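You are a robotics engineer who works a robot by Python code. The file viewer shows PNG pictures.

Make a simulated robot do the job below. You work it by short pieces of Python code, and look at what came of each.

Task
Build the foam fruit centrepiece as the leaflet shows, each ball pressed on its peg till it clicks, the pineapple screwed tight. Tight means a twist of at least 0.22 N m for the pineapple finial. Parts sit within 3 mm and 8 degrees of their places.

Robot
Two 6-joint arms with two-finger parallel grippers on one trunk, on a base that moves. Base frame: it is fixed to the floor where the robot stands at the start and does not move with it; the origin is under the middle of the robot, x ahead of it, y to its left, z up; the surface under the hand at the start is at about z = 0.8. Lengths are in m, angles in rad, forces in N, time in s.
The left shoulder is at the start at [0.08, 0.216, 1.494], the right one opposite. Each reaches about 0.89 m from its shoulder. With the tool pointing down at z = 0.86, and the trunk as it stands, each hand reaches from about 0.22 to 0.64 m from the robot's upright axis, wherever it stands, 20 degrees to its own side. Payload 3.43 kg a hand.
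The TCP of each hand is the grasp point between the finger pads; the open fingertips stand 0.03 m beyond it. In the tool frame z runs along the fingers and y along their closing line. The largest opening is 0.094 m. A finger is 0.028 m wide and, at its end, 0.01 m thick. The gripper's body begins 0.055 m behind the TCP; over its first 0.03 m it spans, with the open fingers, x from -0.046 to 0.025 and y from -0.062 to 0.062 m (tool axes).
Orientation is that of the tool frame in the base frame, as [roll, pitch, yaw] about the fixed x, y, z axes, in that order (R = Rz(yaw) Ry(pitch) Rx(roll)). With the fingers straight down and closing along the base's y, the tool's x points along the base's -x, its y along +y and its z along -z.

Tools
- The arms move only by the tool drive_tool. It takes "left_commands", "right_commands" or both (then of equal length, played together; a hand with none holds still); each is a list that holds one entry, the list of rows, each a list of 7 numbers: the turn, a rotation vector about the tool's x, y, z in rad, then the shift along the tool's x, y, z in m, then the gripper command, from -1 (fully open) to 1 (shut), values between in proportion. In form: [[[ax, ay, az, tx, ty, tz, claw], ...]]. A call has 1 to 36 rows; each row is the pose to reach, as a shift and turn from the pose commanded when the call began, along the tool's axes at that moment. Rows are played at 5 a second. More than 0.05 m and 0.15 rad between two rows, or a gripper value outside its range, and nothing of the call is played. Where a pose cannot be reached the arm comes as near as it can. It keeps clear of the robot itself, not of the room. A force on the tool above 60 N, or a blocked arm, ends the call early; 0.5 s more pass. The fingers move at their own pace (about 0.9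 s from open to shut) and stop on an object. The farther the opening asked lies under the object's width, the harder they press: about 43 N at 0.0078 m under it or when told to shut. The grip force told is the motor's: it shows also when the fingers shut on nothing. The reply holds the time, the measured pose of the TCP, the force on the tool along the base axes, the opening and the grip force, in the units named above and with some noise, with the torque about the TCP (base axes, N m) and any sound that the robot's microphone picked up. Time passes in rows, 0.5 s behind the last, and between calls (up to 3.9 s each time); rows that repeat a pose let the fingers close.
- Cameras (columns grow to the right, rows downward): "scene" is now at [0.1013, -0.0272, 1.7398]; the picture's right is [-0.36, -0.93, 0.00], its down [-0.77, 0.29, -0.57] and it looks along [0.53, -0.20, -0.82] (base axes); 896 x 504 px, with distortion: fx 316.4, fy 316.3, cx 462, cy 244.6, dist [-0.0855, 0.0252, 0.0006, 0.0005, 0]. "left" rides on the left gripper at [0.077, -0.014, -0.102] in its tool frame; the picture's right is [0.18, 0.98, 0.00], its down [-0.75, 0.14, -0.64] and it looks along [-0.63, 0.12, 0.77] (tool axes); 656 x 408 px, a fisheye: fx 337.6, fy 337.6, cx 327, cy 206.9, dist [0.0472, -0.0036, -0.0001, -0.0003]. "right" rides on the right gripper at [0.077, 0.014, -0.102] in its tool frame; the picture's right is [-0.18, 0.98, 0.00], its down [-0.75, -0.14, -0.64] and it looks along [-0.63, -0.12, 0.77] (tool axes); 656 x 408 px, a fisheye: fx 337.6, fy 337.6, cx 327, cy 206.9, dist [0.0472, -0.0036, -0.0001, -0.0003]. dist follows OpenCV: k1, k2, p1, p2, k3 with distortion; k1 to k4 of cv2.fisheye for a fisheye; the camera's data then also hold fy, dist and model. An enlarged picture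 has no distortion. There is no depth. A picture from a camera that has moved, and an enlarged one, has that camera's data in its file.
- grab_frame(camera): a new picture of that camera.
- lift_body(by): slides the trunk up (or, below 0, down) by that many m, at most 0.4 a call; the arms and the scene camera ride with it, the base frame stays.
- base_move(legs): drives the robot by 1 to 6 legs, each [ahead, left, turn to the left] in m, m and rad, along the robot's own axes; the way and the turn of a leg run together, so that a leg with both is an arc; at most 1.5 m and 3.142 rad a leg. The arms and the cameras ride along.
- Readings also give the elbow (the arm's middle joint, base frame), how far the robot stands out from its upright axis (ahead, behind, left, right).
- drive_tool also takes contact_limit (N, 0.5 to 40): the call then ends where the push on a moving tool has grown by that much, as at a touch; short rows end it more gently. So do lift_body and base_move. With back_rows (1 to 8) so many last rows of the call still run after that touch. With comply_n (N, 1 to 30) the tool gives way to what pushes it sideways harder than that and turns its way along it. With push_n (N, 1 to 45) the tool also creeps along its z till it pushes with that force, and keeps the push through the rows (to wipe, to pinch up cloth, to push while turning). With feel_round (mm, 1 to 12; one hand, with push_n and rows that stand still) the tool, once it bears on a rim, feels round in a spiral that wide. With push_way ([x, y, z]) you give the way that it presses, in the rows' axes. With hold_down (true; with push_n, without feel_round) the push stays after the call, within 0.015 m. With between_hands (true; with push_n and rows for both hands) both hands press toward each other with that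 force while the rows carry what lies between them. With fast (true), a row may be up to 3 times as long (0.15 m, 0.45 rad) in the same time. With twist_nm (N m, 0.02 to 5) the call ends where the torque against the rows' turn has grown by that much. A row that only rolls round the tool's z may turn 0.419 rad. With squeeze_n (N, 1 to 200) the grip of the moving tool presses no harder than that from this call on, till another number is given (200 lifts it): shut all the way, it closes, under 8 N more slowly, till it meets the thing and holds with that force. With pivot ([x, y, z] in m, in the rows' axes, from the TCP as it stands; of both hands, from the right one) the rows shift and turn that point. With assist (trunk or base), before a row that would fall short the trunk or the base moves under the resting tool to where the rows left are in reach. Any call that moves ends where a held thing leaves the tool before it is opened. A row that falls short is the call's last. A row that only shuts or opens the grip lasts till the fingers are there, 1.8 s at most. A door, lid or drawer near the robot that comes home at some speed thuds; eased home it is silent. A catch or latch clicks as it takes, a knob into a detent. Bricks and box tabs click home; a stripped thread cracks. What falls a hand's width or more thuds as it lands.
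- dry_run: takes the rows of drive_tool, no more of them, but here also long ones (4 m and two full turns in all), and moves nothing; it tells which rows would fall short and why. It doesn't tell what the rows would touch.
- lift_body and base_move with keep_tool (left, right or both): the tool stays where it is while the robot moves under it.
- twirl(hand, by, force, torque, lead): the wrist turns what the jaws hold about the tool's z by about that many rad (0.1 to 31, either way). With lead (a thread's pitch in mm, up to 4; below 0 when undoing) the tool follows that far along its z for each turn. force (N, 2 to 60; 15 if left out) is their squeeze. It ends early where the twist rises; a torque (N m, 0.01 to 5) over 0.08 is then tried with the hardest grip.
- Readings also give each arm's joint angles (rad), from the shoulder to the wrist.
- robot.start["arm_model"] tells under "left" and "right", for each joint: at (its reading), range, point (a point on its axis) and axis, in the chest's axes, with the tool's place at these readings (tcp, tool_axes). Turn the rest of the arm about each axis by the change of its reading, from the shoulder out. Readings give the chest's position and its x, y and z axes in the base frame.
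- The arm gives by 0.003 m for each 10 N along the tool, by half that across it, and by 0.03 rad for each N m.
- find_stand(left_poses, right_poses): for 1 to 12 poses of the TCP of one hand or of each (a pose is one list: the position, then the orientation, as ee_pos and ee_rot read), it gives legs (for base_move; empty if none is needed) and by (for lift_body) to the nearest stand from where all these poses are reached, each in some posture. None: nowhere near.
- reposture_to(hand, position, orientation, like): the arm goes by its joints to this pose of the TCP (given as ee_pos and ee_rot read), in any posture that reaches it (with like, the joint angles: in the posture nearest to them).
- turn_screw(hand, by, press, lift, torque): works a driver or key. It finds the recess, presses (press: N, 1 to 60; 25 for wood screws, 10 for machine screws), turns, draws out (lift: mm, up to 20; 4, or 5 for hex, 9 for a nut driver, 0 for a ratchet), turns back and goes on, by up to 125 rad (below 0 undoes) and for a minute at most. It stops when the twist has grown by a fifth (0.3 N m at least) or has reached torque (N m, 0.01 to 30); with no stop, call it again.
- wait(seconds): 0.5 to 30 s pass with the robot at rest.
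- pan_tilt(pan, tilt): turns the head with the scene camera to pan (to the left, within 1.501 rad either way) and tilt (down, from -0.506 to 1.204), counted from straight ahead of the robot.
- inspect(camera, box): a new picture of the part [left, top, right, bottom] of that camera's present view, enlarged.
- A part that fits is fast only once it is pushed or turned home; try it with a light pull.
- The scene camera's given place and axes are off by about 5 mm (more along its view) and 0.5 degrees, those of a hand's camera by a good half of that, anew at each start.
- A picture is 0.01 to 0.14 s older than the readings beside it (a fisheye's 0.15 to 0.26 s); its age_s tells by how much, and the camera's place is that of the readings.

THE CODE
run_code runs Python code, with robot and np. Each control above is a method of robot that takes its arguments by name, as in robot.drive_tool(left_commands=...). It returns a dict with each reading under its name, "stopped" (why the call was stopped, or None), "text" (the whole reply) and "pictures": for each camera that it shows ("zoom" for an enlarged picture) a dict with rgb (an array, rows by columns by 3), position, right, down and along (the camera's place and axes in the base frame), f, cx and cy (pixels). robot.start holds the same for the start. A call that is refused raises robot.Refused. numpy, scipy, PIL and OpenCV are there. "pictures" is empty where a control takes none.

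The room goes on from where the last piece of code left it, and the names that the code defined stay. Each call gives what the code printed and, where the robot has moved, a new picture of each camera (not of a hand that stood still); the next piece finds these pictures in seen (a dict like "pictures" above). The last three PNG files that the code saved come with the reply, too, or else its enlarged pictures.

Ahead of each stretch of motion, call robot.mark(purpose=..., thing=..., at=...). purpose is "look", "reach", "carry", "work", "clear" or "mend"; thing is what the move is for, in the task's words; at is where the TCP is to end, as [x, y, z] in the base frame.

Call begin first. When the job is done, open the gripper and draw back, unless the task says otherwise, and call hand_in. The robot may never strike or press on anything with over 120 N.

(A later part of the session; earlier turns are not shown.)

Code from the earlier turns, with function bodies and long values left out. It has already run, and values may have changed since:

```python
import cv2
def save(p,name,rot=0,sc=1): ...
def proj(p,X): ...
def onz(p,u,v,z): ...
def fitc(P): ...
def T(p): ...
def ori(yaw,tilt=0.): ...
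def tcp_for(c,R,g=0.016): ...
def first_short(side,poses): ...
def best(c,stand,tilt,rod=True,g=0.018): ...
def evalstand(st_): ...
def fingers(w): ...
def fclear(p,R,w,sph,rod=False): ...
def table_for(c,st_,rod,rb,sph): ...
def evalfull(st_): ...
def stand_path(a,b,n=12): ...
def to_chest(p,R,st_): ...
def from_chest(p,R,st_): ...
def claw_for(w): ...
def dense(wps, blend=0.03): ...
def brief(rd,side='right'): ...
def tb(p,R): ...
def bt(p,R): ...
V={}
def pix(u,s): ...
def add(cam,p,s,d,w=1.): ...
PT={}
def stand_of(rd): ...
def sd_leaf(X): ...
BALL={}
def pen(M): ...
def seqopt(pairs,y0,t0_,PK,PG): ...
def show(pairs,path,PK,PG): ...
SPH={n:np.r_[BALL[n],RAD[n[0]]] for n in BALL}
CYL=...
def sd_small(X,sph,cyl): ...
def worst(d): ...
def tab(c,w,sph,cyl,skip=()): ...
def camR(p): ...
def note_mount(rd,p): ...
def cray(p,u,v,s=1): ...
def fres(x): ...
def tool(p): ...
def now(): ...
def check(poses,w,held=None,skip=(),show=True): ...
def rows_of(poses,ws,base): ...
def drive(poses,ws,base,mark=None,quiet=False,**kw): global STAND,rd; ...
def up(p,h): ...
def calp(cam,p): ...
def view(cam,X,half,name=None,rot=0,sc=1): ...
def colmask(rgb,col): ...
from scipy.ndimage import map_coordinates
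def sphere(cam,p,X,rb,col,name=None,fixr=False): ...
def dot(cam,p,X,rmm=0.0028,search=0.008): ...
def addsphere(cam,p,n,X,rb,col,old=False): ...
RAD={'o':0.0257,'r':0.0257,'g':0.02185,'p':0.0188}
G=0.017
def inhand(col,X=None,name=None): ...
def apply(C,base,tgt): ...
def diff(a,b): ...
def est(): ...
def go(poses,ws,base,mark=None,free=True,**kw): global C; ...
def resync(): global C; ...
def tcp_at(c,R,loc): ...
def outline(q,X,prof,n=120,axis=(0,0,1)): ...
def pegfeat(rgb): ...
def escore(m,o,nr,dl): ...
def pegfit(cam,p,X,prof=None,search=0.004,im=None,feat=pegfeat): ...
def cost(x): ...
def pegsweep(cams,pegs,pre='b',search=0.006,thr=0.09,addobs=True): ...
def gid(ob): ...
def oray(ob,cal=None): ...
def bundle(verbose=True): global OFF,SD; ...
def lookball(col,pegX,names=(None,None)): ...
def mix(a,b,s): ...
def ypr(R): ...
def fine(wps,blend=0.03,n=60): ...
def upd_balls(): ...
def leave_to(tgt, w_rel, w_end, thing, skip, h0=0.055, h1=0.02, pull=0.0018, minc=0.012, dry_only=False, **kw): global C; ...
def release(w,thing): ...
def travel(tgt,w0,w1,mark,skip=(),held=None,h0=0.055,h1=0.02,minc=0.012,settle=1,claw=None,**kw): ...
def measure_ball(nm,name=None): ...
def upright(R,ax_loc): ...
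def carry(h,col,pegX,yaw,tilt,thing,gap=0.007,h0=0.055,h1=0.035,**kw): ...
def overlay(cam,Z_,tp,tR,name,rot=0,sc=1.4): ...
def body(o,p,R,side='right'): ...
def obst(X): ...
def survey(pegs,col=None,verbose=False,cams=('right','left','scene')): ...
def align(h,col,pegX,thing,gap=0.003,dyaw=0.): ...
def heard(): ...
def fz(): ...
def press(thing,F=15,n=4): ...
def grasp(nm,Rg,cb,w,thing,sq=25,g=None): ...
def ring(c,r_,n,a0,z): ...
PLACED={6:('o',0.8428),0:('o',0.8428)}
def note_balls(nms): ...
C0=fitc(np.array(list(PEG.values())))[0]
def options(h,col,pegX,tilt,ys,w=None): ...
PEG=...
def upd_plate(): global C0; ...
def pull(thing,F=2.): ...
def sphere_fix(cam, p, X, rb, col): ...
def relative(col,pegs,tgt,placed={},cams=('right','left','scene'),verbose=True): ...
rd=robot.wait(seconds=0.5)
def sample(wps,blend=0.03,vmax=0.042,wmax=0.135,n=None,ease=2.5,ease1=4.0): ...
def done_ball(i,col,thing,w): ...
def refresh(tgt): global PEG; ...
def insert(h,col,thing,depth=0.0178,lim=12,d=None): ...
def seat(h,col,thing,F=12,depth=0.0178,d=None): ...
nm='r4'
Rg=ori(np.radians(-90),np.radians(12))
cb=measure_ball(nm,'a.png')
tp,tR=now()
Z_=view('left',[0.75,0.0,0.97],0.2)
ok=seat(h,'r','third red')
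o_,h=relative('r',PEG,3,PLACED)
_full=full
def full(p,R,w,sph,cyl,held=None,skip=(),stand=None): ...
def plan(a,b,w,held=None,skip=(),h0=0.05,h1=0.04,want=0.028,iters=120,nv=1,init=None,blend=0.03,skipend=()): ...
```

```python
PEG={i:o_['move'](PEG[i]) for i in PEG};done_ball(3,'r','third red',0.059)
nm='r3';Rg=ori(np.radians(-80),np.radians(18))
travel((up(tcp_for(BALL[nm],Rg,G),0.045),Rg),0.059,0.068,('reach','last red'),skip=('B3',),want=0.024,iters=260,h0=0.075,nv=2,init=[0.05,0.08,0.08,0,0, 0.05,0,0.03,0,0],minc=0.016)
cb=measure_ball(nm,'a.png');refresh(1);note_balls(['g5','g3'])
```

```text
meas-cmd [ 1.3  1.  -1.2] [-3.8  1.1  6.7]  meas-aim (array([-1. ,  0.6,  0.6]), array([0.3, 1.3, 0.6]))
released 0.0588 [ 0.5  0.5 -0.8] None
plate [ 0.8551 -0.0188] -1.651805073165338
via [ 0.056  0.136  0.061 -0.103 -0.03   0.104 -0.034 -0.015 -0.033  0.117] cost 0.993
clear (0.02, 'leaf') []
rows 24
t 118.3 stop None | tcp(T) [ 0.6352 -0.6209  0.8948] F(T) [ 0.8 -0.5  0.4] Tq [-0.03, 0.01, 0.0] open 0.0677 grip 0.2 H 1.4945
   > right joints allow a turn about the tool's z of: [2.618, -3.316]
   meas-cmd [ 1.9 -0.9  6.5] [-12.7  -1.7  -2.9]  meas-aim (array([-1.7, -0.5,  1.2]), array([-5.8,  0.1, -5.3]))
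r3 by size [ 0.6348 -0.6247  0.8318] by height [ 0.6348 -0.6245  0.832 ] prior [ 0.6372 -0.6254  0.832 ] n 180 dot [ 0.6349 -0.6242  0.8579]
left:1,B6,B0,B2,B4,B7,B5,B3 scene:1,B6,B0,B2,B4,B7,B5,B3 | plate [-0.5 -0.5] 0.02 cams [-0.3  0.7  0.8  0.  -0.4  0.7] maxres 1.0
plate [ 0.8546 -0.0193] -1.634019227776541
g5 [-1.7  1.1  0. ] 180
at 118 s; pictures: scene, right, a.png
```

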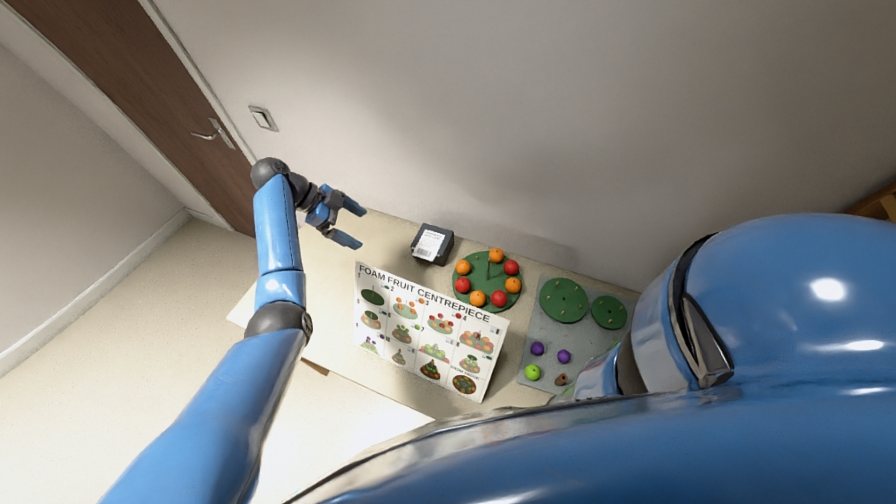

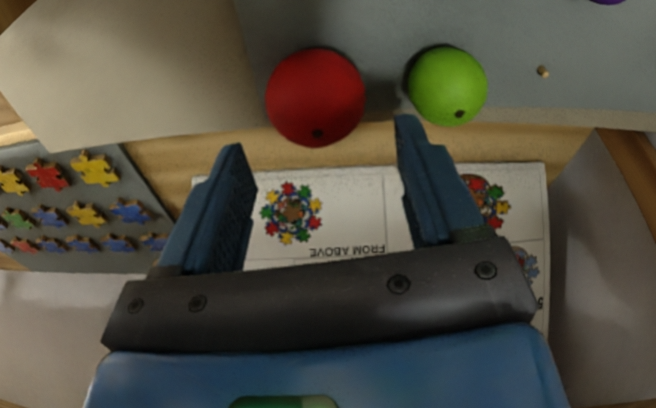

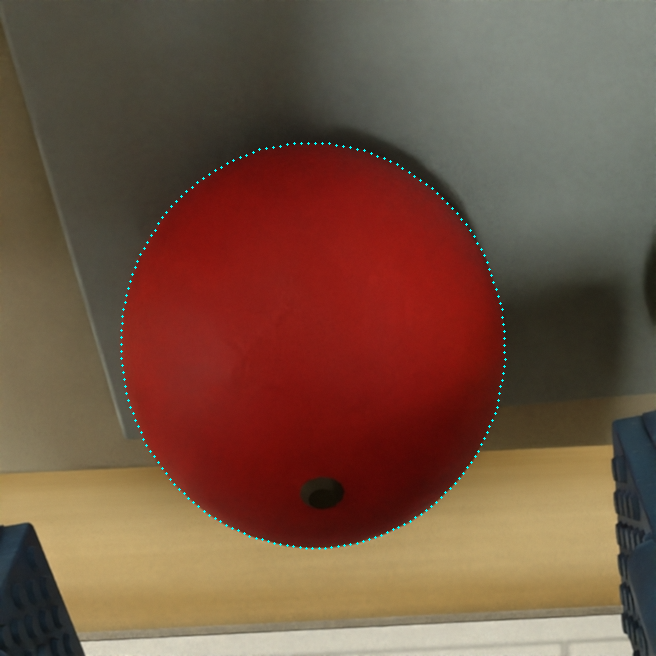

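```python
h=grasp(nm,Rg,cb,0.068,'last red');save(h['Z'],'a.png')
options(h,'r',PEG[1],18,range(-25,41,5),0.056)
```

```text
clear (0.023, 'f:g5') []
t 120.9 stop None | tcp(T) [ 0.6337 -0.6196  0.8498] F(T) [-0.7 -0.3  0.9] Tq [0.0, 0.04, -0.01] open 0.0498 grip 22.6 H 1.4941
   > right joints allow a turn about the tool's z of: [2.618, -3.316]
   meas-cmd [ 1.9 -1.4  7.4] [-8.  -5.6 -3.7]  meas-aim (array([-0. ,  0.1,  1. ]), array([ 4.7, -4. , -0.8]))
held [ 0.6351 -0.6254  0.8336] loc [-1.   0.1 17. ] axis [-0.0194  0.0068  1.0037] 150
-25 [(-1.0, 'reach')]
-20 [(-1.0, 'reach')]
-15 [(-1.0, 'reach')]
-10 [(0.008, 'ext'), (0.017, 'f:B0'), (0.019, 'h:rod'), (0.038, 'printer')]
-5 [(0.014, 'ext'), (0.015, 'h:rod'), (0.016, 'f:B0'), (0.039, 'f:rod')]
0 [(0.013, 'h:rod'), (0.015, 'f:B0'), (0.021, 'ext'), (0.04, 'f:rod')]
5 [(0.015, 'f:B0'), (0.018, 'h:rod'), (0.026, 'ext'), (0.043, 'f:rod')]
10 [(0.016, 'f:B0'), (0.021, 'h:rod'), (0.031, 'ext'), (0.038, 'f:B2')]
15 [(0.017, 'f:B0'), (0.023, 'h:rod'), (0.03, 'f:B2'), (0.035, 'leaf')]
20 [(0.015, 'f:B0'), (0.022, 'h:rod'), (0.023, 'f:B2'), (0.033, 'leaf')]
25 [(0.013, 'f:B0'), (0.016, 'f:B2'), (0.02, 'h:rod'), (0.031, 'leaf')]
30 [(0.011, 'f:B0'), (0.011, 'f:B2'), (0.018, 'h:rod'), (0.03, 'leaf')]
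35 [(0.006, 'f:B2'), (0.007, 'f:B0'), (0.017, 'h:rod'), (0.03, 'leaf')]
40 [(0.004, 'f:B2'), (0.005, 'f:B0'), (0.014, 'h:rod'), (0.031, 'leaf')]
at 121 s; pictures: scene, right, a.png
```

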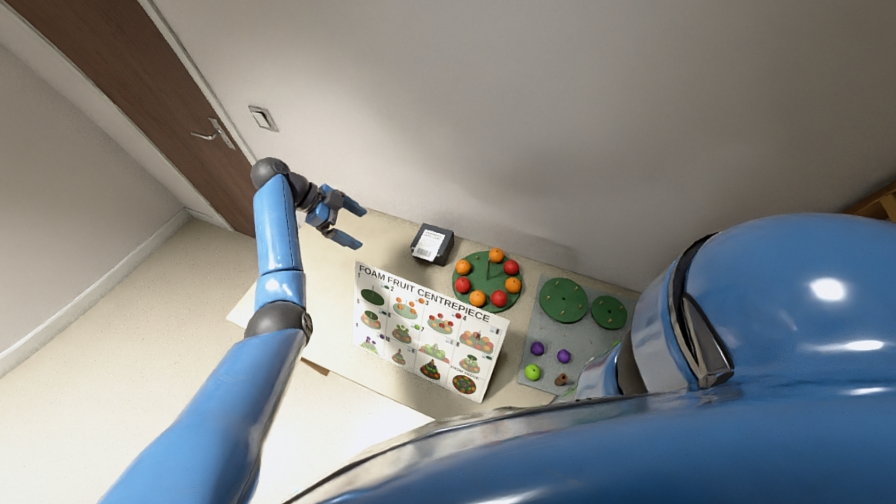

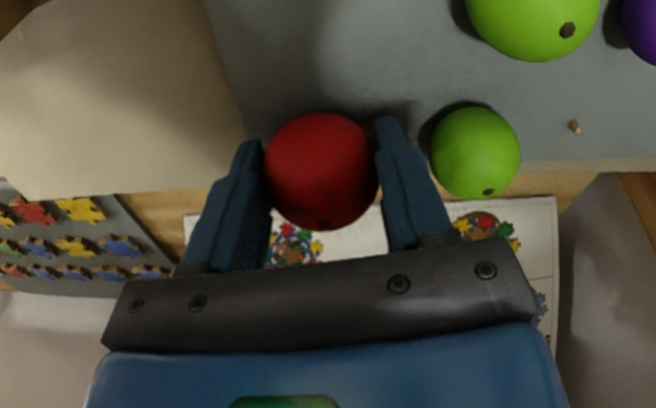

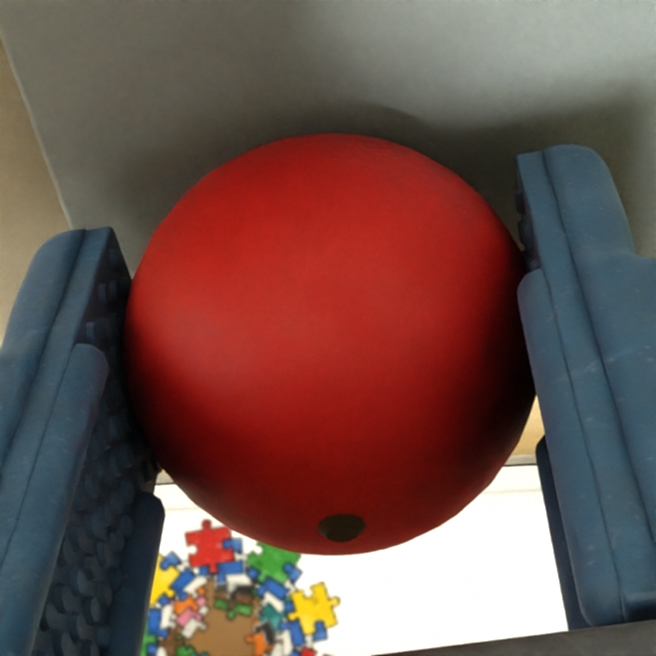

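```python
carry(h,'r',PEG[1],14,18,'last red to its peg',gap=0.013,h1=0.07,want=0.024,iters=300,settle=2,nv=2,init=[0.04,0,0.04,0,0, 0.05,0.03,0.10,0,0],minc=0.016)
o_,h=relative('r',PEG,1,PLACED);save(h['Z'],'a.png')
tp,tR=now();Z_=view('left',[0.87,0.0,0.92],0.14);overlay('left',Z_,tp,tR,'c.png',2)
print(sorted([(round(float(v),3),n) for n,v in full(up(tp,-0.028),tR,0.056,SPH,CYL).items()])[:4])
```

```text
seat (0.011, 'f:B0')
via [ 0.005 -0.069 -0.01  -0.097 -0.19   0.074  0.121  0.008 -0.299 -0.193] cost 1.033
clear (0.023, 'yel') []
rows 29
t 126.8 stop None | tcp(T) [0.9145 0.0376 0.8952] F(T) [-1.1  0.8  0.4] Tq [-0.04, 0.0, 0.0] open 0.0498 grip 22.5 H 1.4941
   > right joints allow a turn about the tool's z of: [2.443, -3.491]
   meas-cmd [ 3.6 -1.4  1.4] [-4.7 -1.1 -4.2]  meas-aim (array([ 3.5, -2.3,  4.9]), array([ 3.3,  0.5, -6.3]))
right:1,B6,B0,B7,held left:1,B6,B0,B2,B4,B7,B5,B3,held scene:B2,B4,B5,B3 | plate [ 0.2 -0.4] -0.14 cams [ 0.4 -0.2 -0.1 -0.5  1.1  1.  -0.3 -0.3 -0.1] maxres 1.4
off [ 3.4 -1.6] +- [0.5 0.3] gap 17.6 axis [-0.006 -0.006] loc [-1.   0.1 16.9]
[(0.013, 'f:B0'), (0.029, 'h:rod'), (0.034, 'leaf'), (0.042, 'f:B2')]
at 127 s; pictures: scene, right, a.png, c.png
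```

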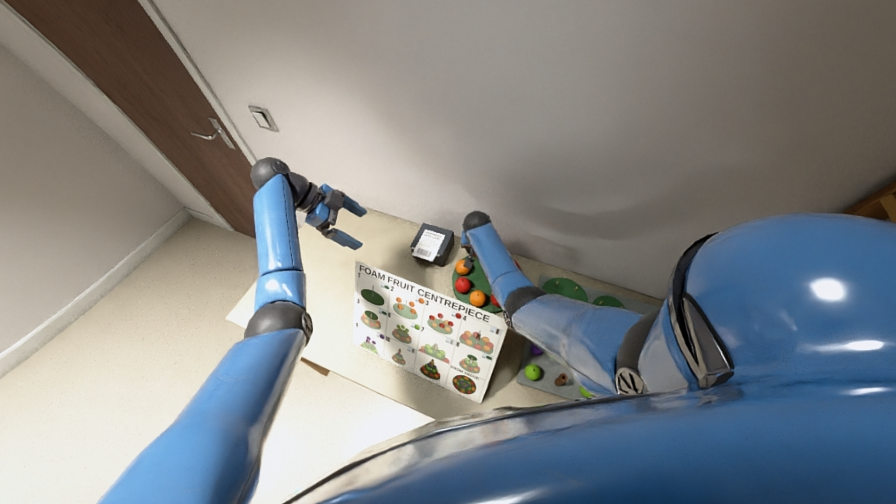

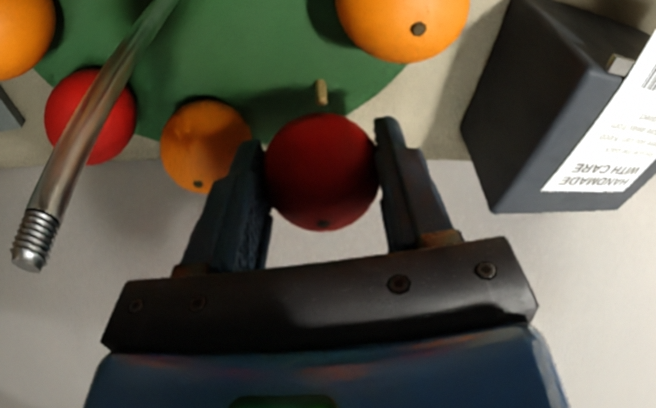

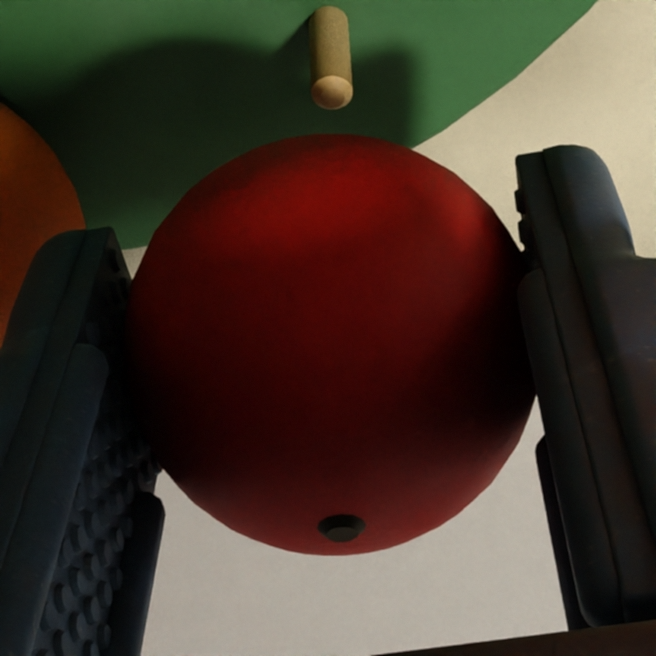

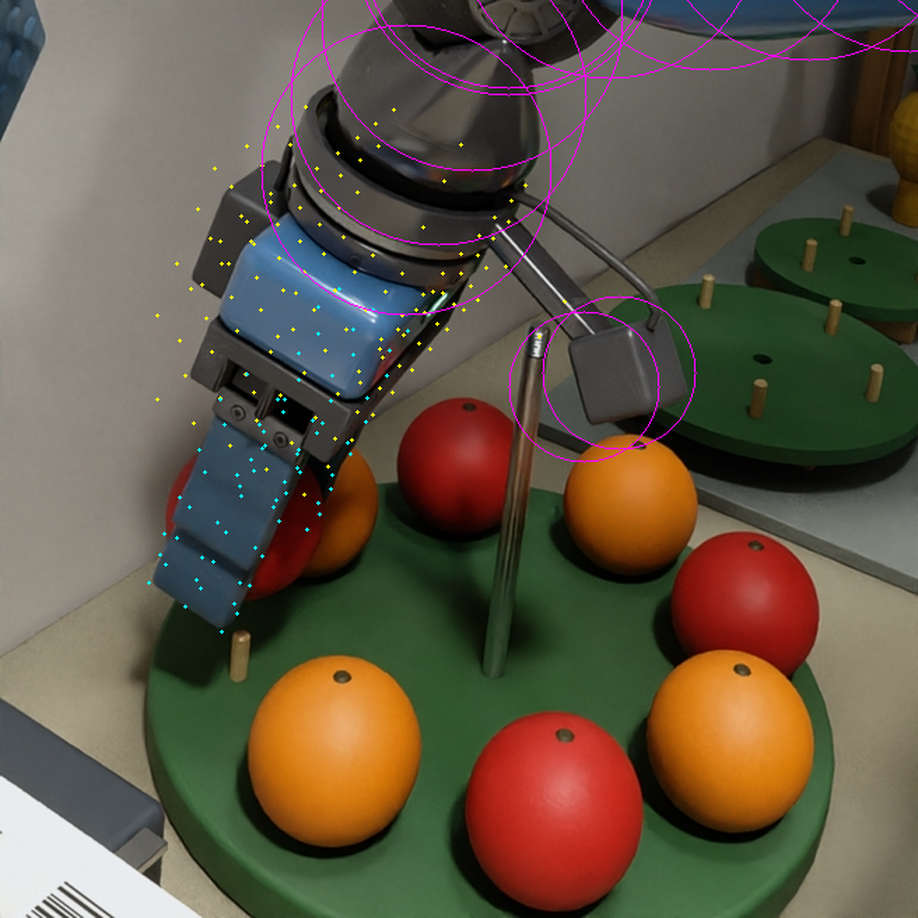

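```python
def nearer(h,col,thing,gap=0.003,rot=False):
    cur=now();R_=upright(cur[1],cur[1].T@h['axis']) if rot else cur[1];loc=cur[1].T@(h['cb']-cur[0])
    tg=(tcp_at(up(h['peg'],RAD[col]+gap),R_,loc),R_);path=[]
    for a,b in((0.5,0.15),(0.95,0.5),(1,0.85),(1,1),(1,1)):
        p_,R2=mix(cur,tg,a);p_[2]=cur[0][2]*(1-b)+tg[0][2]*b;path.append((p_,R2))
    go(path,0,cur,('carry',thing),free=False)
nearer(h,'r','last red to its peg')
o_,h=relative('r',PEG,1,PLACED);save(h['Z'],'a.png')
```

```text
t 127.9 stop None | tcp(T) [0.912  0.0396 0.8783] F(T) [ 0.2 -0.5 -0.4] Tq [-0.02, -0.02, -0.02] open 0.0498 grip 22.9 H 1.4941
   > right joints allow a turn about the tool's z of: [2.443, -3.491]
   meas-cmd [ 3.5 -1.5  2.2] [-6.3 -1.7 -3.3]  meas-aim (array([-0.2,  0. ,  0.8]), array([-1.6, -0.6,  0.8]))
right:1,B0,B2,B7,held left:B6,B2,B4,B7,B5,B3,held scene:B2,B4,B5,B3 | plate [-0.1 -0.8] -0.01 cams [ 0.1 -0.7 -0.7 -0.1  1.2  0.3 -0.1  0.3  0.1] maxres 0.9
off [0.2 0.8] +- [0.6 0.4] gap 4.8 axis [-0.006 -0.005] loc [-1.   0.1 17. ]
at 128 s; pictures: scene, right, a.png
```

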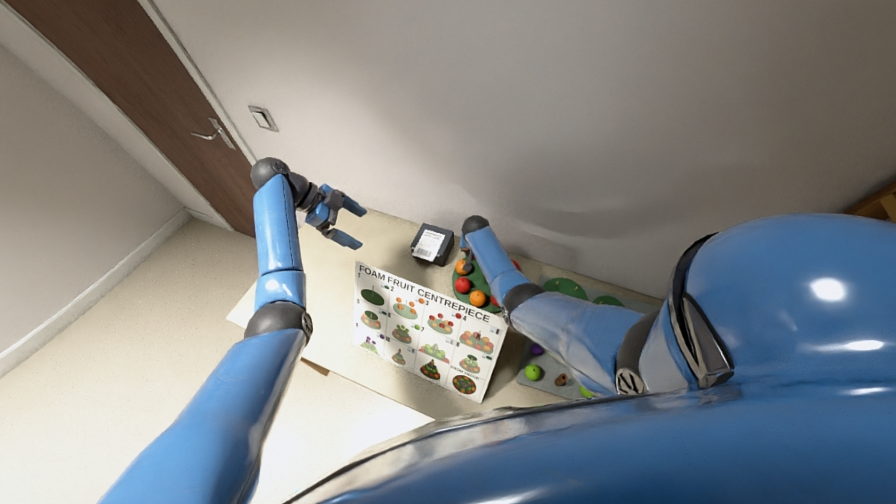

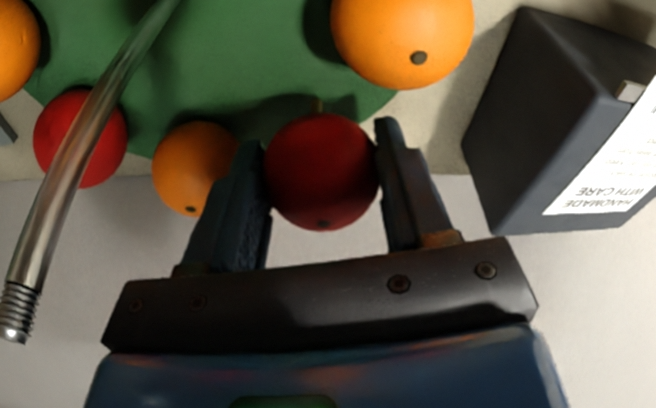

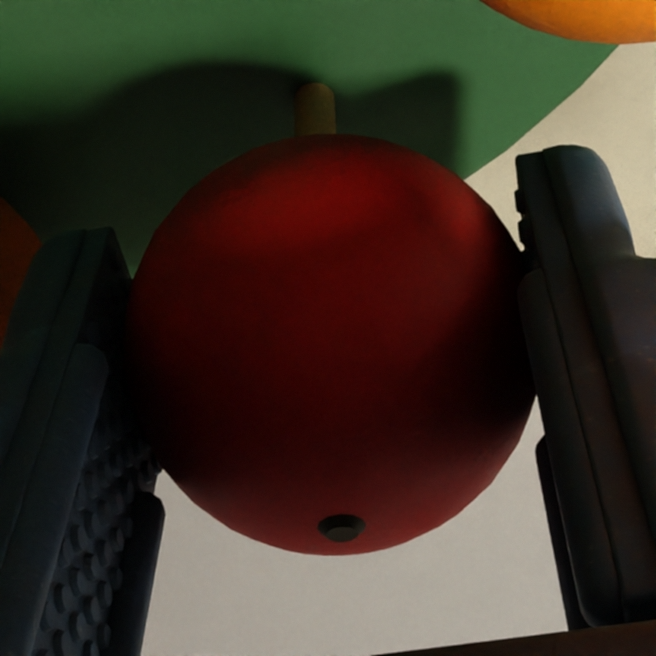

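```python
ok=seat(h,'r','last red',depth=0.0172,d=np.array([-0.0005,-0.0007,0]));print(ok)
o_,h=relative('r',PEG,1,PLACED);save(h['Z'],'a.png')
```

```text
t 129.6 stop None | tcp(T) [0.9107 0.0391 0.8586] F(T) [ 1.9 -0.1  2.9] Tq [0.02, -0.08, 0.02] open 0.0498 grip 22.3 H 1.4942
   > right joints allow a turn about the tool's z of: [2.443, -3.491]
   > heard: snap
   meas-cmd [ 2.  -0.8  3.4] [-3.3 -7.9 -4.5]  meas-aim (array([-1.5,  0.8,  1.1]), array([ 3. , -6.2, -1.1]))
still to go mm 1.1
   meas-cmd [ 2.  -1.   1.1] [-1.9 -6.3 -5.3]  meas-aim (array([ 0. , -0.2, -2.2]), array([ 1.4,  1.6, -0.8]))
pull 2.3 F [1.3 2.7 0.2] [ 1.4  3.5 -1.3] rise 0.0 
False
right:B0,B2,B7,held left:B6,B2,B4,B7,B5,B3,held scene:B2,B4,B5,B3 | plate [-1.  -0.4] -0.05 cams [-0.5 -0.1 -0.1  0.2  1.   0.7  0.4 -0.4  0.3] maxres 0.7
off [ 0.  -0.1] +- [0.6 0.4] gap -16.9 axis [-0.012 -0.009] loc [-1.   0.1 16.9]
at 131 s; pictures: scene, right, a.png
```

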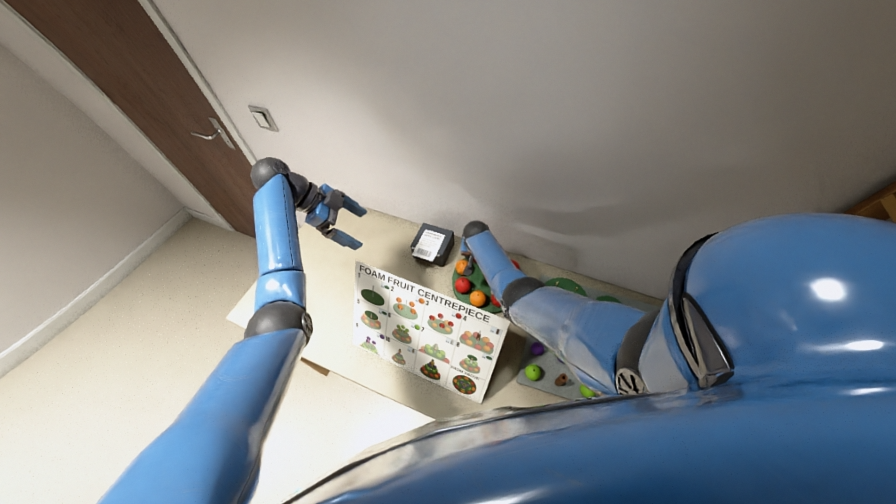

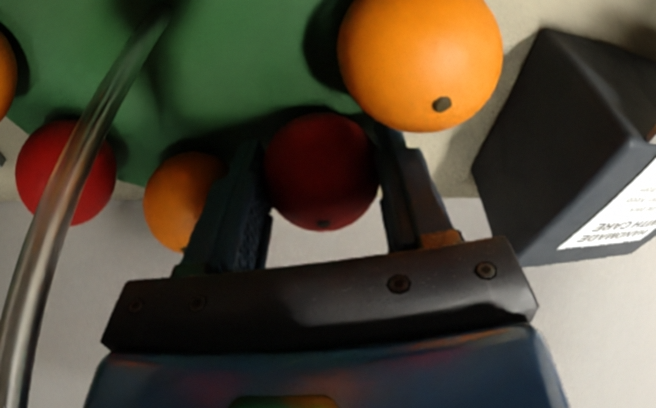

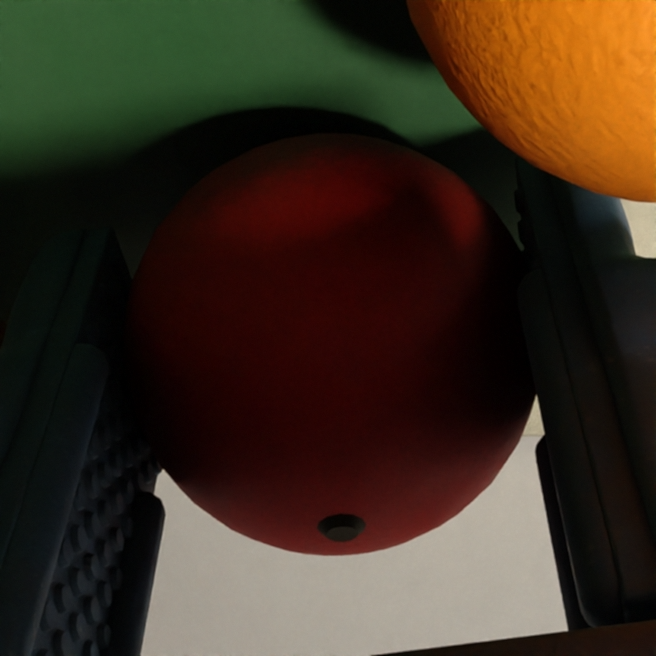

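```python
cur=now();go([(cur[0]+[0.0003,0.0009,0.0012],cur[1])]*3,0,cur,('work','light pull on the last red'),free=False,quiet=True);print(fz(),T(rd['right_force']),diff(now(),cur))
if fz()[2]<-1.2:
    PEG={i:o_['move'](PEG[i]) for i in PEG};done_ball(1,'r','last red',0.056)
# hole and rod sizes
q=calp('right',V['R5a']);zb=T(PT['brown'])[2];zw=T(PT['white'])[2]
oc=[onz(q,pix(u,1.5),pix(v,1.5),zw) for u,v in[(120,478),(143,475),(157,490),(152,514),(135,533),(112,536),(98,521),(103,496)]];print('white hole',fitc(np.array(oc)))
oc=[onz(q,pix(u,1.5),pix(v,1.5),zw) for u,v in[(147,427),(181,434),(199,467),(190,520),(150,562),(105,574),(65,555),(57,510),(80,460),(120,432)]];print('white outer',fitc(np.array(oc)))
q=calp('scene',V['S5']);oc=[onz(q,u,v,zb) for u,v in[(465,323.5),(474,325),(480,333),(479,343),(471,349.5),(462,348),(456,340),(457,330)]];print('brown hole',fitc(np.array(oc)))
oc=[onz(q,u,v,zb) for u,v in[(466,307),(487,315),(496,337),(489,360),(468,367),(448,357),(440,335),(447,315)]];print('brown outer',fitc(np.array(oc)))
Z_=view('left',np.r_[C0,0.935],0.025,'a.png',2,1.4);V['Lrod2']=Z_;q=calp('left',Z_);print(Z_['f']/((np.r_[C0,0.94]-q['position'])@q['along'])*1.4/1000,'px/mm')
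```

```text
meas-cmd [ 2.8 -2.9 -0. ] [-3.8 -1.  -3.5]  meas-aim (array([ 0.8, -1.9, -1.2]), array([-1.8,  5.3,  1.8]))
[-0.1522  0.6742 -3.01  ] [-0.4926  0.5266 -3.1   ] (array([ 1.1, -1. ,  0. ]), array([-1.8,  5.3,  1.8]))
   meas-cmd [ 3.7 -1.4  2.2] [-8.  -4.9 -3.8]  meas-aim (array([0.9, 1.5, 2.3]), array([-4.2, -4. , -0.3]))
released 0.0557 [-0.  -0.5  0.5] None
plate [ 0.8535 -0.0197] -1.687690718189916
white hole (array([ 0.6941, -0.3905]), np.float64(0.0048210950225610226))
white outer (array([ 0.6942, -0.3905]), np.float64(0.011447532934538781))
brown hole (array([ 0.6183, -0.317 ]), np.float64(0.00490901798337229))
brown outer (array([ 0.6182, -0.3171]), np.float64(0.011113511417829776))
6.481450843849515 px/mm
at 132 s; pictures: scene, right, a.png
```

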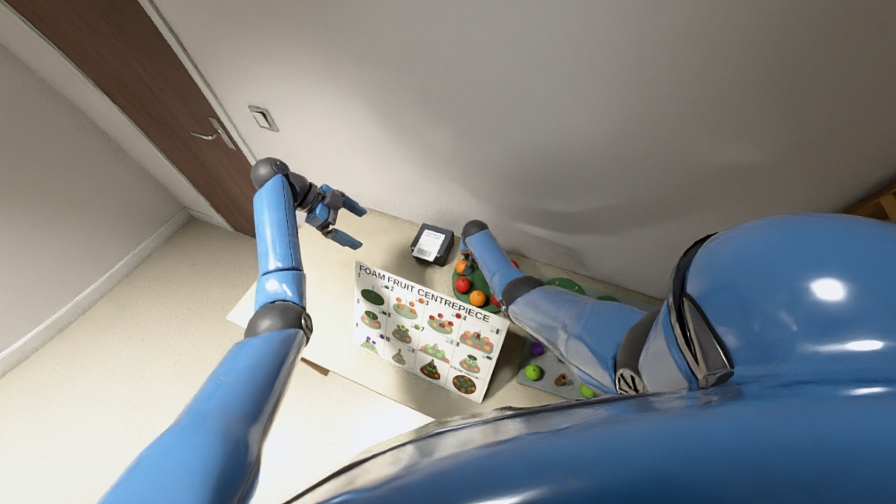

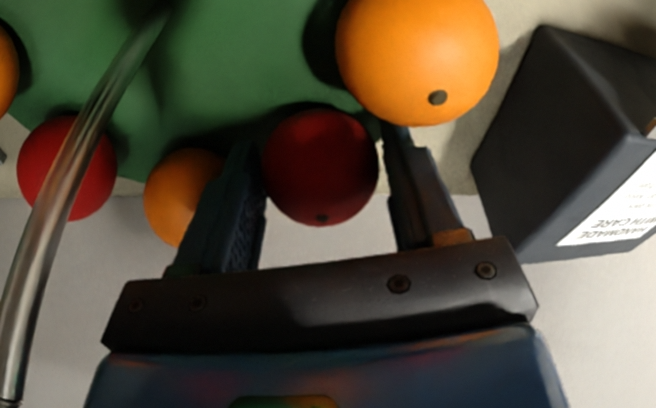

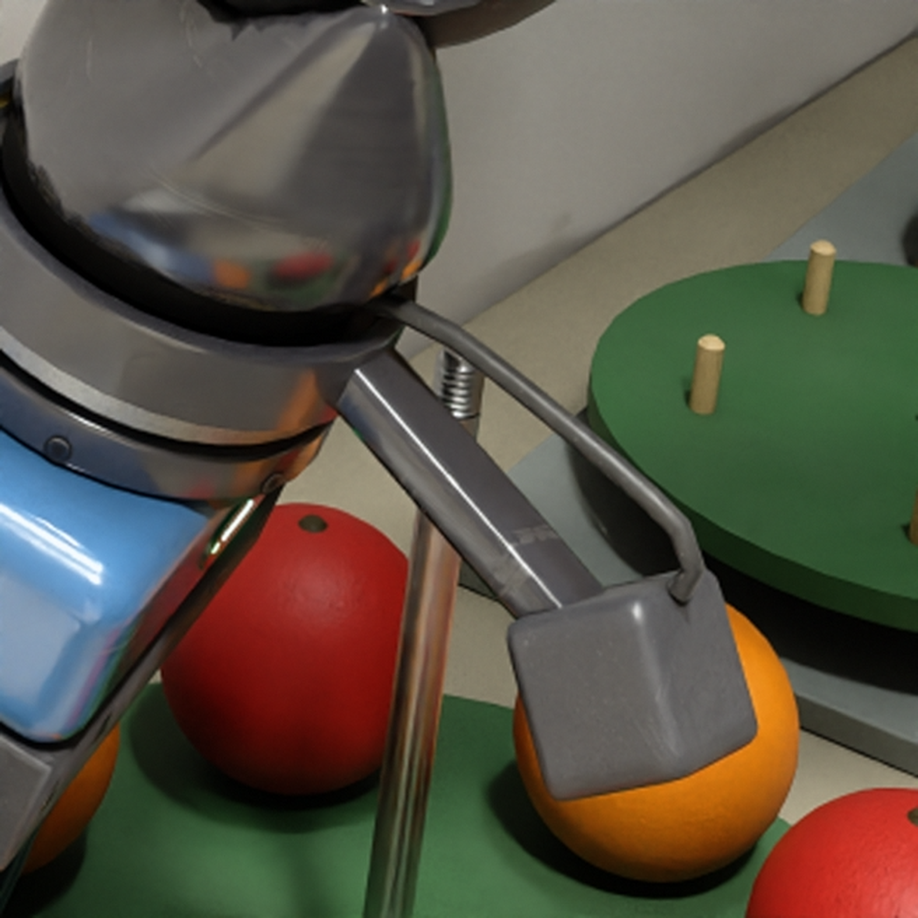

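```python
BR=np.array([0.6183,-0.3166,0.8652]);LBR=0.059;ZPL=0.8172
def srt(d_,n=4): return sorted([(round(float(v),3),k_) for k_,v in d_.items()])[:n]
for t in (-24,-28,-32):
    print('tilt',t)
    for y in range(-100,61,20):
        R_=ori(np.radians(y),np.radians(t))
        a_=full(tcp_for(up(BR,-0.014),R_,0.016),R_,0.042,SPH,CYL,skip=('brown',))
        b_=full(tcp_for(np.r_[C0,ZPL+LBR-0.014],R_,0.016),R_,0.034,SPH,CYL,skip=('rod',))
        c_=full(tcp_for(np.r_[C0,0.96+LBR-0.014],R_,0.016),R_,0.034,SPH,CYL,skip=('rod',))
        print(y,srt(a_,2),srt(b_,3),srt(c_,1))
```

```text
tilt -24
-100 [(-0.065, 'self'), (0.04, 'block')] [(0.014, 'h:rod'), (0.018, 'leaf'), (0.054, 'h:B6')] [(0.046, 'leaf')]
-80 [(-0.047, 'self'), (0.05, 'red')] [(0.014, 'h:rod'), (0.029, 'leaf'), (0.054, 'h:B6')] [(0.048, 'leaf')]
-60 [(-0.029, 'self'), (0.057, 'h:white')] [(0.014, 'h:rod'), (0.04, 'leaf'), (0.054, 'h:B6')] [(0.05, 'leaf')]
-40 [(-0.014, 'self'), (0.059, 'h:white')] [(0.014, 'h:rod'), (0.042, 'wall'), (0.043, 'ext')] [(0.032, 'q6')]
-20 [(-0.004, 'self'), (0.056, 'h:white')] [(-1.0, 'reach')] [(0.013, 'q6')]
0 [(0.003, 'self'), (0.058, 'q6')] [(-1.0, 'reach')] [(0.001, 'q6')]
20 [(0.007, 'self'), (0.062, 'f:g2')] [(-1.0, 'reach')] [(-0.004, 'q6')]
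40 [(0.009, 'self'), (0.059, 'f:g2')] [(-1.0, 'reach')] [(-0.004, 'q6')]
60 [(0.011, 'self'), (0.061, 'h:g1')] [(-1.0, 'reach')] [(-0.001, 'q6')]
tilt -28
-100 [(-0.053, 'self'), (0.034, 'red')] [(0.019, 'h:rod'), (0.022, 'leaf'), (0.048, 'h:B6')] [(0.05, 'leaf')]
-80 [(-0.036, 'self'), (0.043, 'red')] [(0.019, 'h:rod'), (0.034, 'leaf'), (0.048, 'h:B6')] [(0.052, 'leaf')]
-60 [(-0.017, 'self'), (0.051, 'h:white')] [(0.019, 'h:rod'), (0.047, 'leaf'), (0.048, 'h:B7')] [(0.054, 'leaf')]
-40 [(-0.002, 'self'), (0.048, 'q6')] [(0.019, 'h:rod'), (0.024, 'ext'), (0.031, 'wall')] [(0.031, 'q6')]
-20 [(0.009, 'self'), (0.041, 'q6')] [(-1.0, 'reach')] [(0.01, 'q6')]
0 [(0.015, 'self'), (0.041, 'q6')] [(-1.0, 'reach')] [(-0.001, 'q6')]
20 [(0.017, 'self'), (0.049, 'q6')] [(-1.0, 'reach')] [(-0.004, 'q6')]
40 [(0.019, 'self'), (0.059, 'f:g2')] [(-1.0, 'reach')] [(-0.005, 'q6')]
60 [(0.021, 'self'), (0.053, 'leaf')] [(-1.0, 'reach')] [(-0.003, 'q6')]
tilt -32
-100 [(-0.042, 'self'), (0.027, 'red')] [(0.024, 'h:rod'), (0.026, 'leaf'), (0.042, 'h:B6')] [(0.053, 'leaf')]
-80 [(-0.024, 'self'), (0.038, 'red')] [(0.024, 'h:rod'), (0.039, 'leaf'), (0.043, 'h:B6')] [(0.056, 'leaf')]
-60 [(-0.004, 'self'), (0.045, 'h:white')] [(0.024, 'h:rod'), (0.043, 'h:B7'), (0.044, 'h:B6')] [(0.052, 'wall')]
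-40 [(0.012, 'self'), (0.033, 'q6')] [(0.005, 'ext'), (0.021, 'wall'), (0.024, 'h:rod')] [(0.021, 'wall')]
-20 [(0.022, 'self'), (0.026, 'q6')] [(-1.0, 'reach')] [(0.0, 'wall')]
0 [(0.026, 'q6'), (0.027, 'self')] [(-1.0, 'reach')] [(-0.007, 'wall')]
20 [(0.028, 'self'), (0.034, 'q6')] [(-1.0, 'reach')] [(0.0, 'q6')]
40 [(0.028, 'self'), (0.05, 'q6')] [(-1.0, 'reach')] [(0.001, 'q6')]
60 [(0.03, 'self'), (0.047, 'leaf')] [(-1.0, 'reach')] [(-0.001, 'q6')]
at 132 s; pictures: none, as the robot has not moved
```

```python
def occluded(o,X,tp,tR,w,hand=True):
    # rays from the camera to X that pass through the right hand's fingers or body
    a=tR.T@(o-tp);b=(X-tp)@tR;out=np.zeros(len(X),bool);d=b-a
    boxes=[([-0.0155,w/2+0.0008,-0.06],[0.0155,w/2+0.017,0.0315]),([-0.0155,-w/2-0.017,-0.06],[0.0155,-w/2-0.0008,0.0315]),([-0.027,-0.062,-0.2],[0.027,0.062,-0.054]),([-0.047,-0.03,-0.11],[0,0.03,-0.058])]
    for lo,hi in boxes:
        with np.errstate(divide='ignore',invalid='ignore'): t0=(np.array(lo)-a)/d;t1=(np.array(hi)-a)/d
        tn=np.minimum(t0,t1).max(1);tf=np.maximum(t0,t1).min(1);out|=(tn<tf)&(tn<0.995)&(tf>0)
    return out
def cyl_elems(o,top,ax,r,L,hole=None,rims=(True,True),s0=0.0,s1=1.0):
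    e1=np.cross([0,1,0],ax);e1/=np.linalg.norm(e1);e2=np.cross(ax,e1);X=[];Tn=[];Sx=[]
    v=o-top;vp=v-ax*(v@ax);D_=np.linalg.norm(vp);vp/=D_;n=np.cross(ax,vp)
    if D_>r*1.3:
        for sg in(-1,1):
            for s in np.linspace(s0,s1,max(8,int(L*(s1-s0)/0.002))+2)[1:-1]*L: X.append(top-s*ax+r*(vp*r/D_+sg*n*np.sqrt(1-(r/D_)**2)));Tn.append(ax);Sx.append(s)
    for ph in np.linspace(0,2*np.pi,48,endpoint=False):
        e=np.cos(ph)*e1+np.sin(ph)*e2;t=np.cross(ax,e)
        if rims[0]: X.append(top+r*e);Tn.append(t);Sx.append(0)
        if rims[0] and hole: X.append(top+hole*e);Tn.append(t);Sx.append(0)
        if rims[1] and e@vp>r/D_+0.1: X.append(top-L*ax+r*e);Tn.append(t);Sx.append(L)
    return np.array(X),np.array(Tn),np.array(Sx)
def edge_search(Z_,q,X,Tn,srch):
    img=Z_.setdefault('_f',np.sqrt(cv2.GaussianBlur(Z_['rgb'].astype(np.float32),(0,0),1.0)+4));H_,W_=img.shape[:2]
    uv=proj(q,X);t=proj(q,X+Tn*1e-4)-uv;t/=np.linalg.norm(t,axis=1)[:,None]+1e-12;nr=np.stack([t[:,1],-t[:,0]],1)
    s=q['f']/((X-q['position'])@q['along']);g=np.linspace(-1,1,61);rng_=np.maximum(srch*s,3.5);P_=uv[:,None]+nr[:,None]*(g[None]*rng_[:,None])[...,None]
    ok=(P_.min((1,2))>1)&(P_[...,0].max(1)<W_-2)&(P_[...,1].max(1)<H_-2)
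    c=np.stack([map_coordinates(img[...,k_],[P_[...,1],P_[...,0]],order=1,mode='nearest') for k_ in range(3)],2);gr=np.linalg.norm(np.gradient(c,axis=1),axis=2)/(rng_[:,None]/30)
    j=(gr*np.exp(-0.5*(g/0.8)**2)).argmax(1);dj=np.zeros(len(X))
    for i in range(len(X)):
        w_=max(2,int(2.0/(rng_[i]/30)));a0=max(0,j[i]-w_);gg=gr[i,a0:j[i]+w_+1];gg=np.maximum(gg-0.5*gg.max(),0)+1e-9;dj[i]=(a0+(gg*np.arange(len(gg))).sum()/gg.sum()-30)/30*rng_[i]
    ok&=(gr[np.arange(len(X)),j]>0.12)&(j>1)&(j<59)
    J=np.stack([((proj(q,X+np.eye(3)[k_]*1e-4)-uv)*nr).sum(1)/1e-4 for k_ in range(3)],1)
    return uv,nr,dj,ok,J,s
def cylfit(views,top,ax,r,L,hole=None,hand=None,rims=(True,True),srch=(0.003,0.0015,0.0007,0.0005),prior=(0.003,0.003,0.003,0.05,0.05),shift={},names=(),s01=(0,1)):
    top=np.array(top,float);ax=np.array(ax,float);t0,a0=top.copy(),ax.copy()
    for sr in srch:
        A=[];b=[];dr=[]
        for cam,Z_ in views:
            q=calp(cam,Z_);q['position']=q['position']-shift.get(cam,0);X,Tn,Sx=cyl_elems(q['position'],top,ax,r,L,hole,rims,*s01)
            if not len(X): continue
            uv,nr,dj,ok,J,s=edge_search(Z_,q,X,Tn,sr)
            if hand: ok&=~occluded(q['position'],X,*hand)
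            sg=np.hypot(0.7,0.00015*s)[ok];A.append(np.c_[J,-Sx[:,None]*J[:,:2]][ok]/sg[:,None]);b.append(dj[ok]/sg);dr.append((Z_,uv[ok],(uv+nr*dj[:,None])[ok]))
        n_=[len(x) for x in b];A=np.vstack(A);b=np.concatenate(b);Pm=np.diag(3/np.array(prior));pb=Pm@np.r_[t0-top,(a0-ax)[:2]];x=np.zeros(5)
        for c_ in (12,8,5,4,3,3):
            r_=A@x-b;w=1/(1+(r_/c_)**2)**2 if c_<12 else 1/np.sqrt(1+(r_/3)**2);x=np.linalg.lstsq(np.vstack([A*np.sqrt(w)[:,None],Pm]),np.r_[b*np.sqrt(w),pb],rcond=None)[0]
        top+=x[:3];ax[:2]+=x[3:];ax/=np.linalg.norm(ax)
    r_=A@x-b;inl=np.abs(r_)<2.5
    for (Z_,uv,ue),nm_ in zip(dr,names):
        im=Z_['rgb'].copy()
        for u,v in uv: cv2.circle(im,(int(round(u)),int(round(v))),1,(0,255,255),-1)
        save(im,nm_,0,1.2)
    cov=np.linalg.inv(A[inl].T@A[inl]/9+(Pm/3)**2)
    return dict(top=top,ax=ax,bot=top-L*ax,inl=[(int(i_.sum()),len(i_)) for i_ in np.split(inl,np.cumsum(n_)[:-1])],sd=np.sqrt(np.diag(cov))*1000)
Rg=ori(np.radians(-5),np.radians(-32))
travel((up(tcp_for(up(BR,-0.014),Rg,0.016),0.035),Rg),0.056,0.044,('reach','brown spacer'),skip=('B1',),want=0.024,iters=300,h0=0.075,h1=0.01,nv=2,init=[0.03,0.03,0.11,-0.3,0.2, 0.05,-0.03,0.04,-0.5,0.2],minc=0.011,settle=2)
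vs=[(cam,view(cam,up(BR,-0.03),0.05)) for cam in('right',)]
fb=cylfit(vs,BR,[0,0,1],0.0112,LBR,0.0047,hand=(*now(),0.044),names=('a.png',),prior=(0.003,0.003,0.001,0.005,0.005));print(fb)
```

```text
via [ 0.116  0.08   0.02  -0.162  0.038  0.03  -0.051 -0.046 -0.057  0.296] cost 1.274
clear (-0.011, 'q6') [(0.018, 'f:B0'), (0.014, 'q6'), (0.004, 'q6'), (-0.003, 'q6'), (-0.011, 'q6'), (-0.008, 'q6')]
Traceback (most recent call last):
  File "code91", line 55, in <module>
    travel((up(tcp_for(up(BR,-0.014),Rg,0.016),0.035),Rg),0.056,0.044,('reach','brown spacer'),skip=('B1',),want=0.024,iters=300,h0=0.075,h1=0.01,nv=2,init=[0.03,0.03,0.11,-0.3,0.2, 0.05,-0.03,0.04,-0.5,0.2],minc=0.011,settle=2)
    ~~~~~~^^^^^^^^^^^^^^^^^^^^^^^^^^^^^^^^^^^^^^^^^^^^^^^^^^^^^^^^^^^^^^^^^^^^^^^^^^^^^^^^^^^^^^^^^^^^^^^^^^^^^^^^^^^^^^^^^^^^^^^^^^^^^^^^^^^^^^^^^^^^^^^^^^^^^^^^^^^^^^^^^^^^^^^^^^^^^^^^^^^^^^^^^^^^^^^^^^^^^^^^^^^^^^^^^^^^^^^^^^
  File "code48", line 6, in travel
    if check(fine(W_),np.interp(np.linspace(0,n,60),np.arange(n),ws),held=held,skip=skip)<minc: raise RuntimeError('too close')
                                                                                                ^^^^^^^^^^^^^^^^^^^^^^^^^^^^^^^
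RuntimeError: too close
at 132 s; pictures: none, as the robot has not moved
```

```python
for t in (-28,-32):
    for y in (-40,-30,-20,20,40,50,60,70,80,90):
        R_=ori(np.radians(y),np.radians(t))
        print(t,y,[srt(full(tcp_for(up(BR,-0.014+z),R_,0.016),R_,0.042,SPH,CYL,skip=('brown',)),2) for z in (0,0.025,0.06)])
for t in (28,32):
    for y in (110,120,140,160,180):
        R_=ori(np.radians(y),np.radians(t))
        print(t,y,[srt(full(tcp_for(up(BR,-0.014+z),R_,0.016),R_,0.042,SPH,CYL,skip=('brown',)),2) for z in (0,0.025)],srt(full(tcp_for(np.r_[C0,ZPL+LBR-0.014],R_,0.016),R_,0.034,SPH,CYL,skip=('rod',)),2))
for t in (-28,28,32):
    for y in (-10,10,30,50,70,90):
        R_=ori(np.radians(y),np.radians(t))
        print(t,y,srt(full(tcp_for(np.r_[C0,ZPL+LBR-0.014],R_,0.016),R_,0.034,SPH,CYL,skip=('rod',)),3))
```

```text
-28 -40 [[(-0.002, 'self'), (0.048, 'q6')], [(-0.007, 'self'), (0.025, 'q6')], [(-0.012, 'self'), (-0.007, 'q6')]]
-28 -30 [[(0.004, 'self'), (0.043, 'q6')], [(-0.001, 'self'), (0.02, 'q6')], [(-0.012, 'q6'), (-0.005, 'self')]]
-28 -20 [[(0.009, 'self'), (0.041, 'q6')], [(0.004, 'self'), (0.017, 'q6')], [(-0.015, 'q6'), (-0.0, 'self')]]
-28 20 [[(0.017, 'self'), (0.049, 'q6')], [(0.014, 'self'), (0.026, 'q6')], [(-0.006, 'q6'), (0.01, 'self')]]
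-28 40 [[(0.019, 'self'), (0.059, 'f:g2')], [(0.016, 'self'), (0.042, 'q6')], [(0.011, 'q6'), (0.013, 'self')]]
-28 50 [[(0.02, 'self'), (0.06, 'h:g1')], [(0.017, 'self'), (0.054, 'q6')], [(0.014, 'self'), (0.023, 'q6')]]
-28 60 [[(0.021, 'self'), (0.053, 'leaf')], [(0.018, 'self'), (0.051, 'leaf')], [(0.016, 'self'), (0.037, 'q6')]]
-28 70 [[(0.023, 'self'), (0.042, 'leaf')], [(0.021, 'self'), (0.04, 'leaf')], [(0.018, 'self'), (0.048, 'leaf')]]
-28 80 [[(0.025, 'self'), (0.035, 'leaf')], [(0.023, 'self'), (0.034, 'leaf')], [(0.021, 'self'), (0.042, 'leaf')]]
-28 90 [[(0.028, 'self'), (0.033, 'leaf')], [(0.026, 'self'), (0.035, 'leaf')], [(0.024, 'self'), (0.043, 'leaf')]]
-32 -40 [[(0.012, 'self'), (0.033, 'q6')], [(0.006, 'self'), (0.01, 'q6')], [(-0.023, 'q6'), (0.0, 'self')]]
-32 -30 [[(0.018, 'self'), (0.028, 'q6')], [(0.005, 'q6'), (0.012, 'self')], [(-0.028, 'q6'), (0.007, 'self')]]
-32 -20 [[(0.022, 'self'), (0.026, 'q6')], [(0.002, 'q6'), (0.016, 'self')], [(-0.031, 'q6'), (0.012, 'self')]]
-32 20 [[(0.028, 'self'), (0.034, 'q6')], [(0.011, 'q6'), (0.024, 'self')], [(-0.021, 'q6'), (0.02, 'self')]]
-32 40 [[(0.028, 'self'), (0.05, 'q6')], [(0.025, 'self'), (0.027, 'q6')], [(-0.004, 'q6'), (0.022, 'self')]]
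-32 50 [[(0.029, 'self'), (0.056, 'h:g1')], [(0.026, 'self'), (0.039, 'q6')], [(0.008, 'q6'), (0.023, 'self')]]
-32 60 [[(0.03, 'self'), (0.047, 'leaf')], [(0.028, 'self'), (0.042, 'leaf')], [(0.023, 'q6'), (0.025, 'self')]]
-32 70 [[(0.032, 'leaf'), (0.033, 'self')], [(0.028, 'leaf'), (0.03, 'self')], [(0.028, 'self'), (0.035, 'leaf')]]
-32 80 [[(0.022, 'leaf'), (0.036, 'self')], [(0.021, 'leaf'), (0.034, 'self')], [(0.027, 'leaf'), (0.032, 'self')]]
-32 90 [[(0.019, 'leaf'), (0.04, 'self')], [(0.021, 'leaf'), (0.039, 'self')], [(0.028, 'leaf'), (0.037, 'self')]]
28 110 [[(-0.026, 'self'), (0.049, 'red')], [(-0.032, 'self'), (0.051, 'q6')]] [(0.019, 'h:rod'), (0.039, 'leaf')]
28 120 [[(-0.017, 'self'), (0.053, 'red')], [(-0.023, 'self'), (0.04, 'q6')]] [(0.019, 'h:rod'), (0.047, 'leaf')]
28 140 [[(-0.002, 'self'), (0.048, 'q6')], [(-0.007, 'self'), (0.025, 'q6')]] [(0.019, 'h:rod'), (0.024, 'ext')]
28 160 [[(-0.013, 'q7'), (0.009, 'self')], [(-0.012, 'q7'), (0.004, 'self')]] [(-1.0, 'reach')]
28 180 [[(-0.006, 'q7'), (0.015, 'self')], [(-0.004, 'q7'), (0.01, 'self')]] [(-1.0, 'reach')]
32 110 [[(-0.014, 'self'), (0.043, 'red')], [(-0.02, 'self'), (0.036, 'q6')]] [(0.018, 'h:rod'), (0.044, 'leaf')]
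32 120 [[(-0.004, 'self'), (0.048, 'q6')], [(-0.011, 'self'), (0.025, 'q6')]] [(0.018, 'h:rod'), (0.052, 'wall')]
32 140 [[(0.012, 'self'), (0.033, 'q6')], [(0.006, 'self'), (0.01, 'q6')]] [(0.005, 'ext'), (0.018, 'h:rod')]
32 160 [[(-0.014, 'q7'), (0.022, 'self')], [(-0.013, 'q7'), (0.002, 'q6')]] [(-1.0, 'reach')]
32 180 [[(-0.007, 'q7'), (0.026, 'q6')], [(-0.005, 'q7'), (0.003, 'q6')]] [(-1.0, 'reach')]
-28 -10 [(-1.0, 'reach')]
-28 10 [(-1.0, 'reach')]
-28 30 [(-1.0, 'reach')]
-28 50 [(-1.0, 'reach')]
-28 70 [(-1.0, 'reach')]
-28 90 [(-1.0, 'reach')]
28 -10 [(-0.03, 'leaf'), (0.019, 'h:rod'), (0.057, 'h:B5')]
28 10 [(-0.036, 'leaf'), (0.019, 'h:rod'), (0.056, 'h:B4')]
28 30 [(-0.024, 'leaf'), (0.019, 'h:rod'), (0.058, 'h:B6')]
28 50 [(-0.004, 'leaf'), (0.019, 'h:rod'), (0.056, 'h:B5')]
28 70 [(0.014, 'leaf'), (0.019, 'h:rod'), (0.06, 'h:B7')]
28 90 [(0.019, 'h:rod'), (0.027, 'leaf'), (0.056, 'h:B6')]
32 -10 [(-0.039, 'leaf'), (0.018, 'h:rod'), (0.053, 'h:B5')]
32 10 [(-0.04, 'leaf'), (0.018, 'h:rod'), (0.05, 'h:B4')]
32 30 [(-0.026, 'leaf'), (0.018, 'h:rod'), (0.054, 'h:B4')]
32 50 [(-0.001, 'leaf'), (0.018, 'h:rod'), (0.05, 'h:B5')]
32 70 [(0.018, 'h:rod'), (0.019, 'leaf'), (0.056, 'h:B5')]
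32 90 [(0.018, 'h:rod'), (0.032, 'leaf'), (0.05, 'h:B6')]
at 132 s; pictures: none, as the robot has not moved
```

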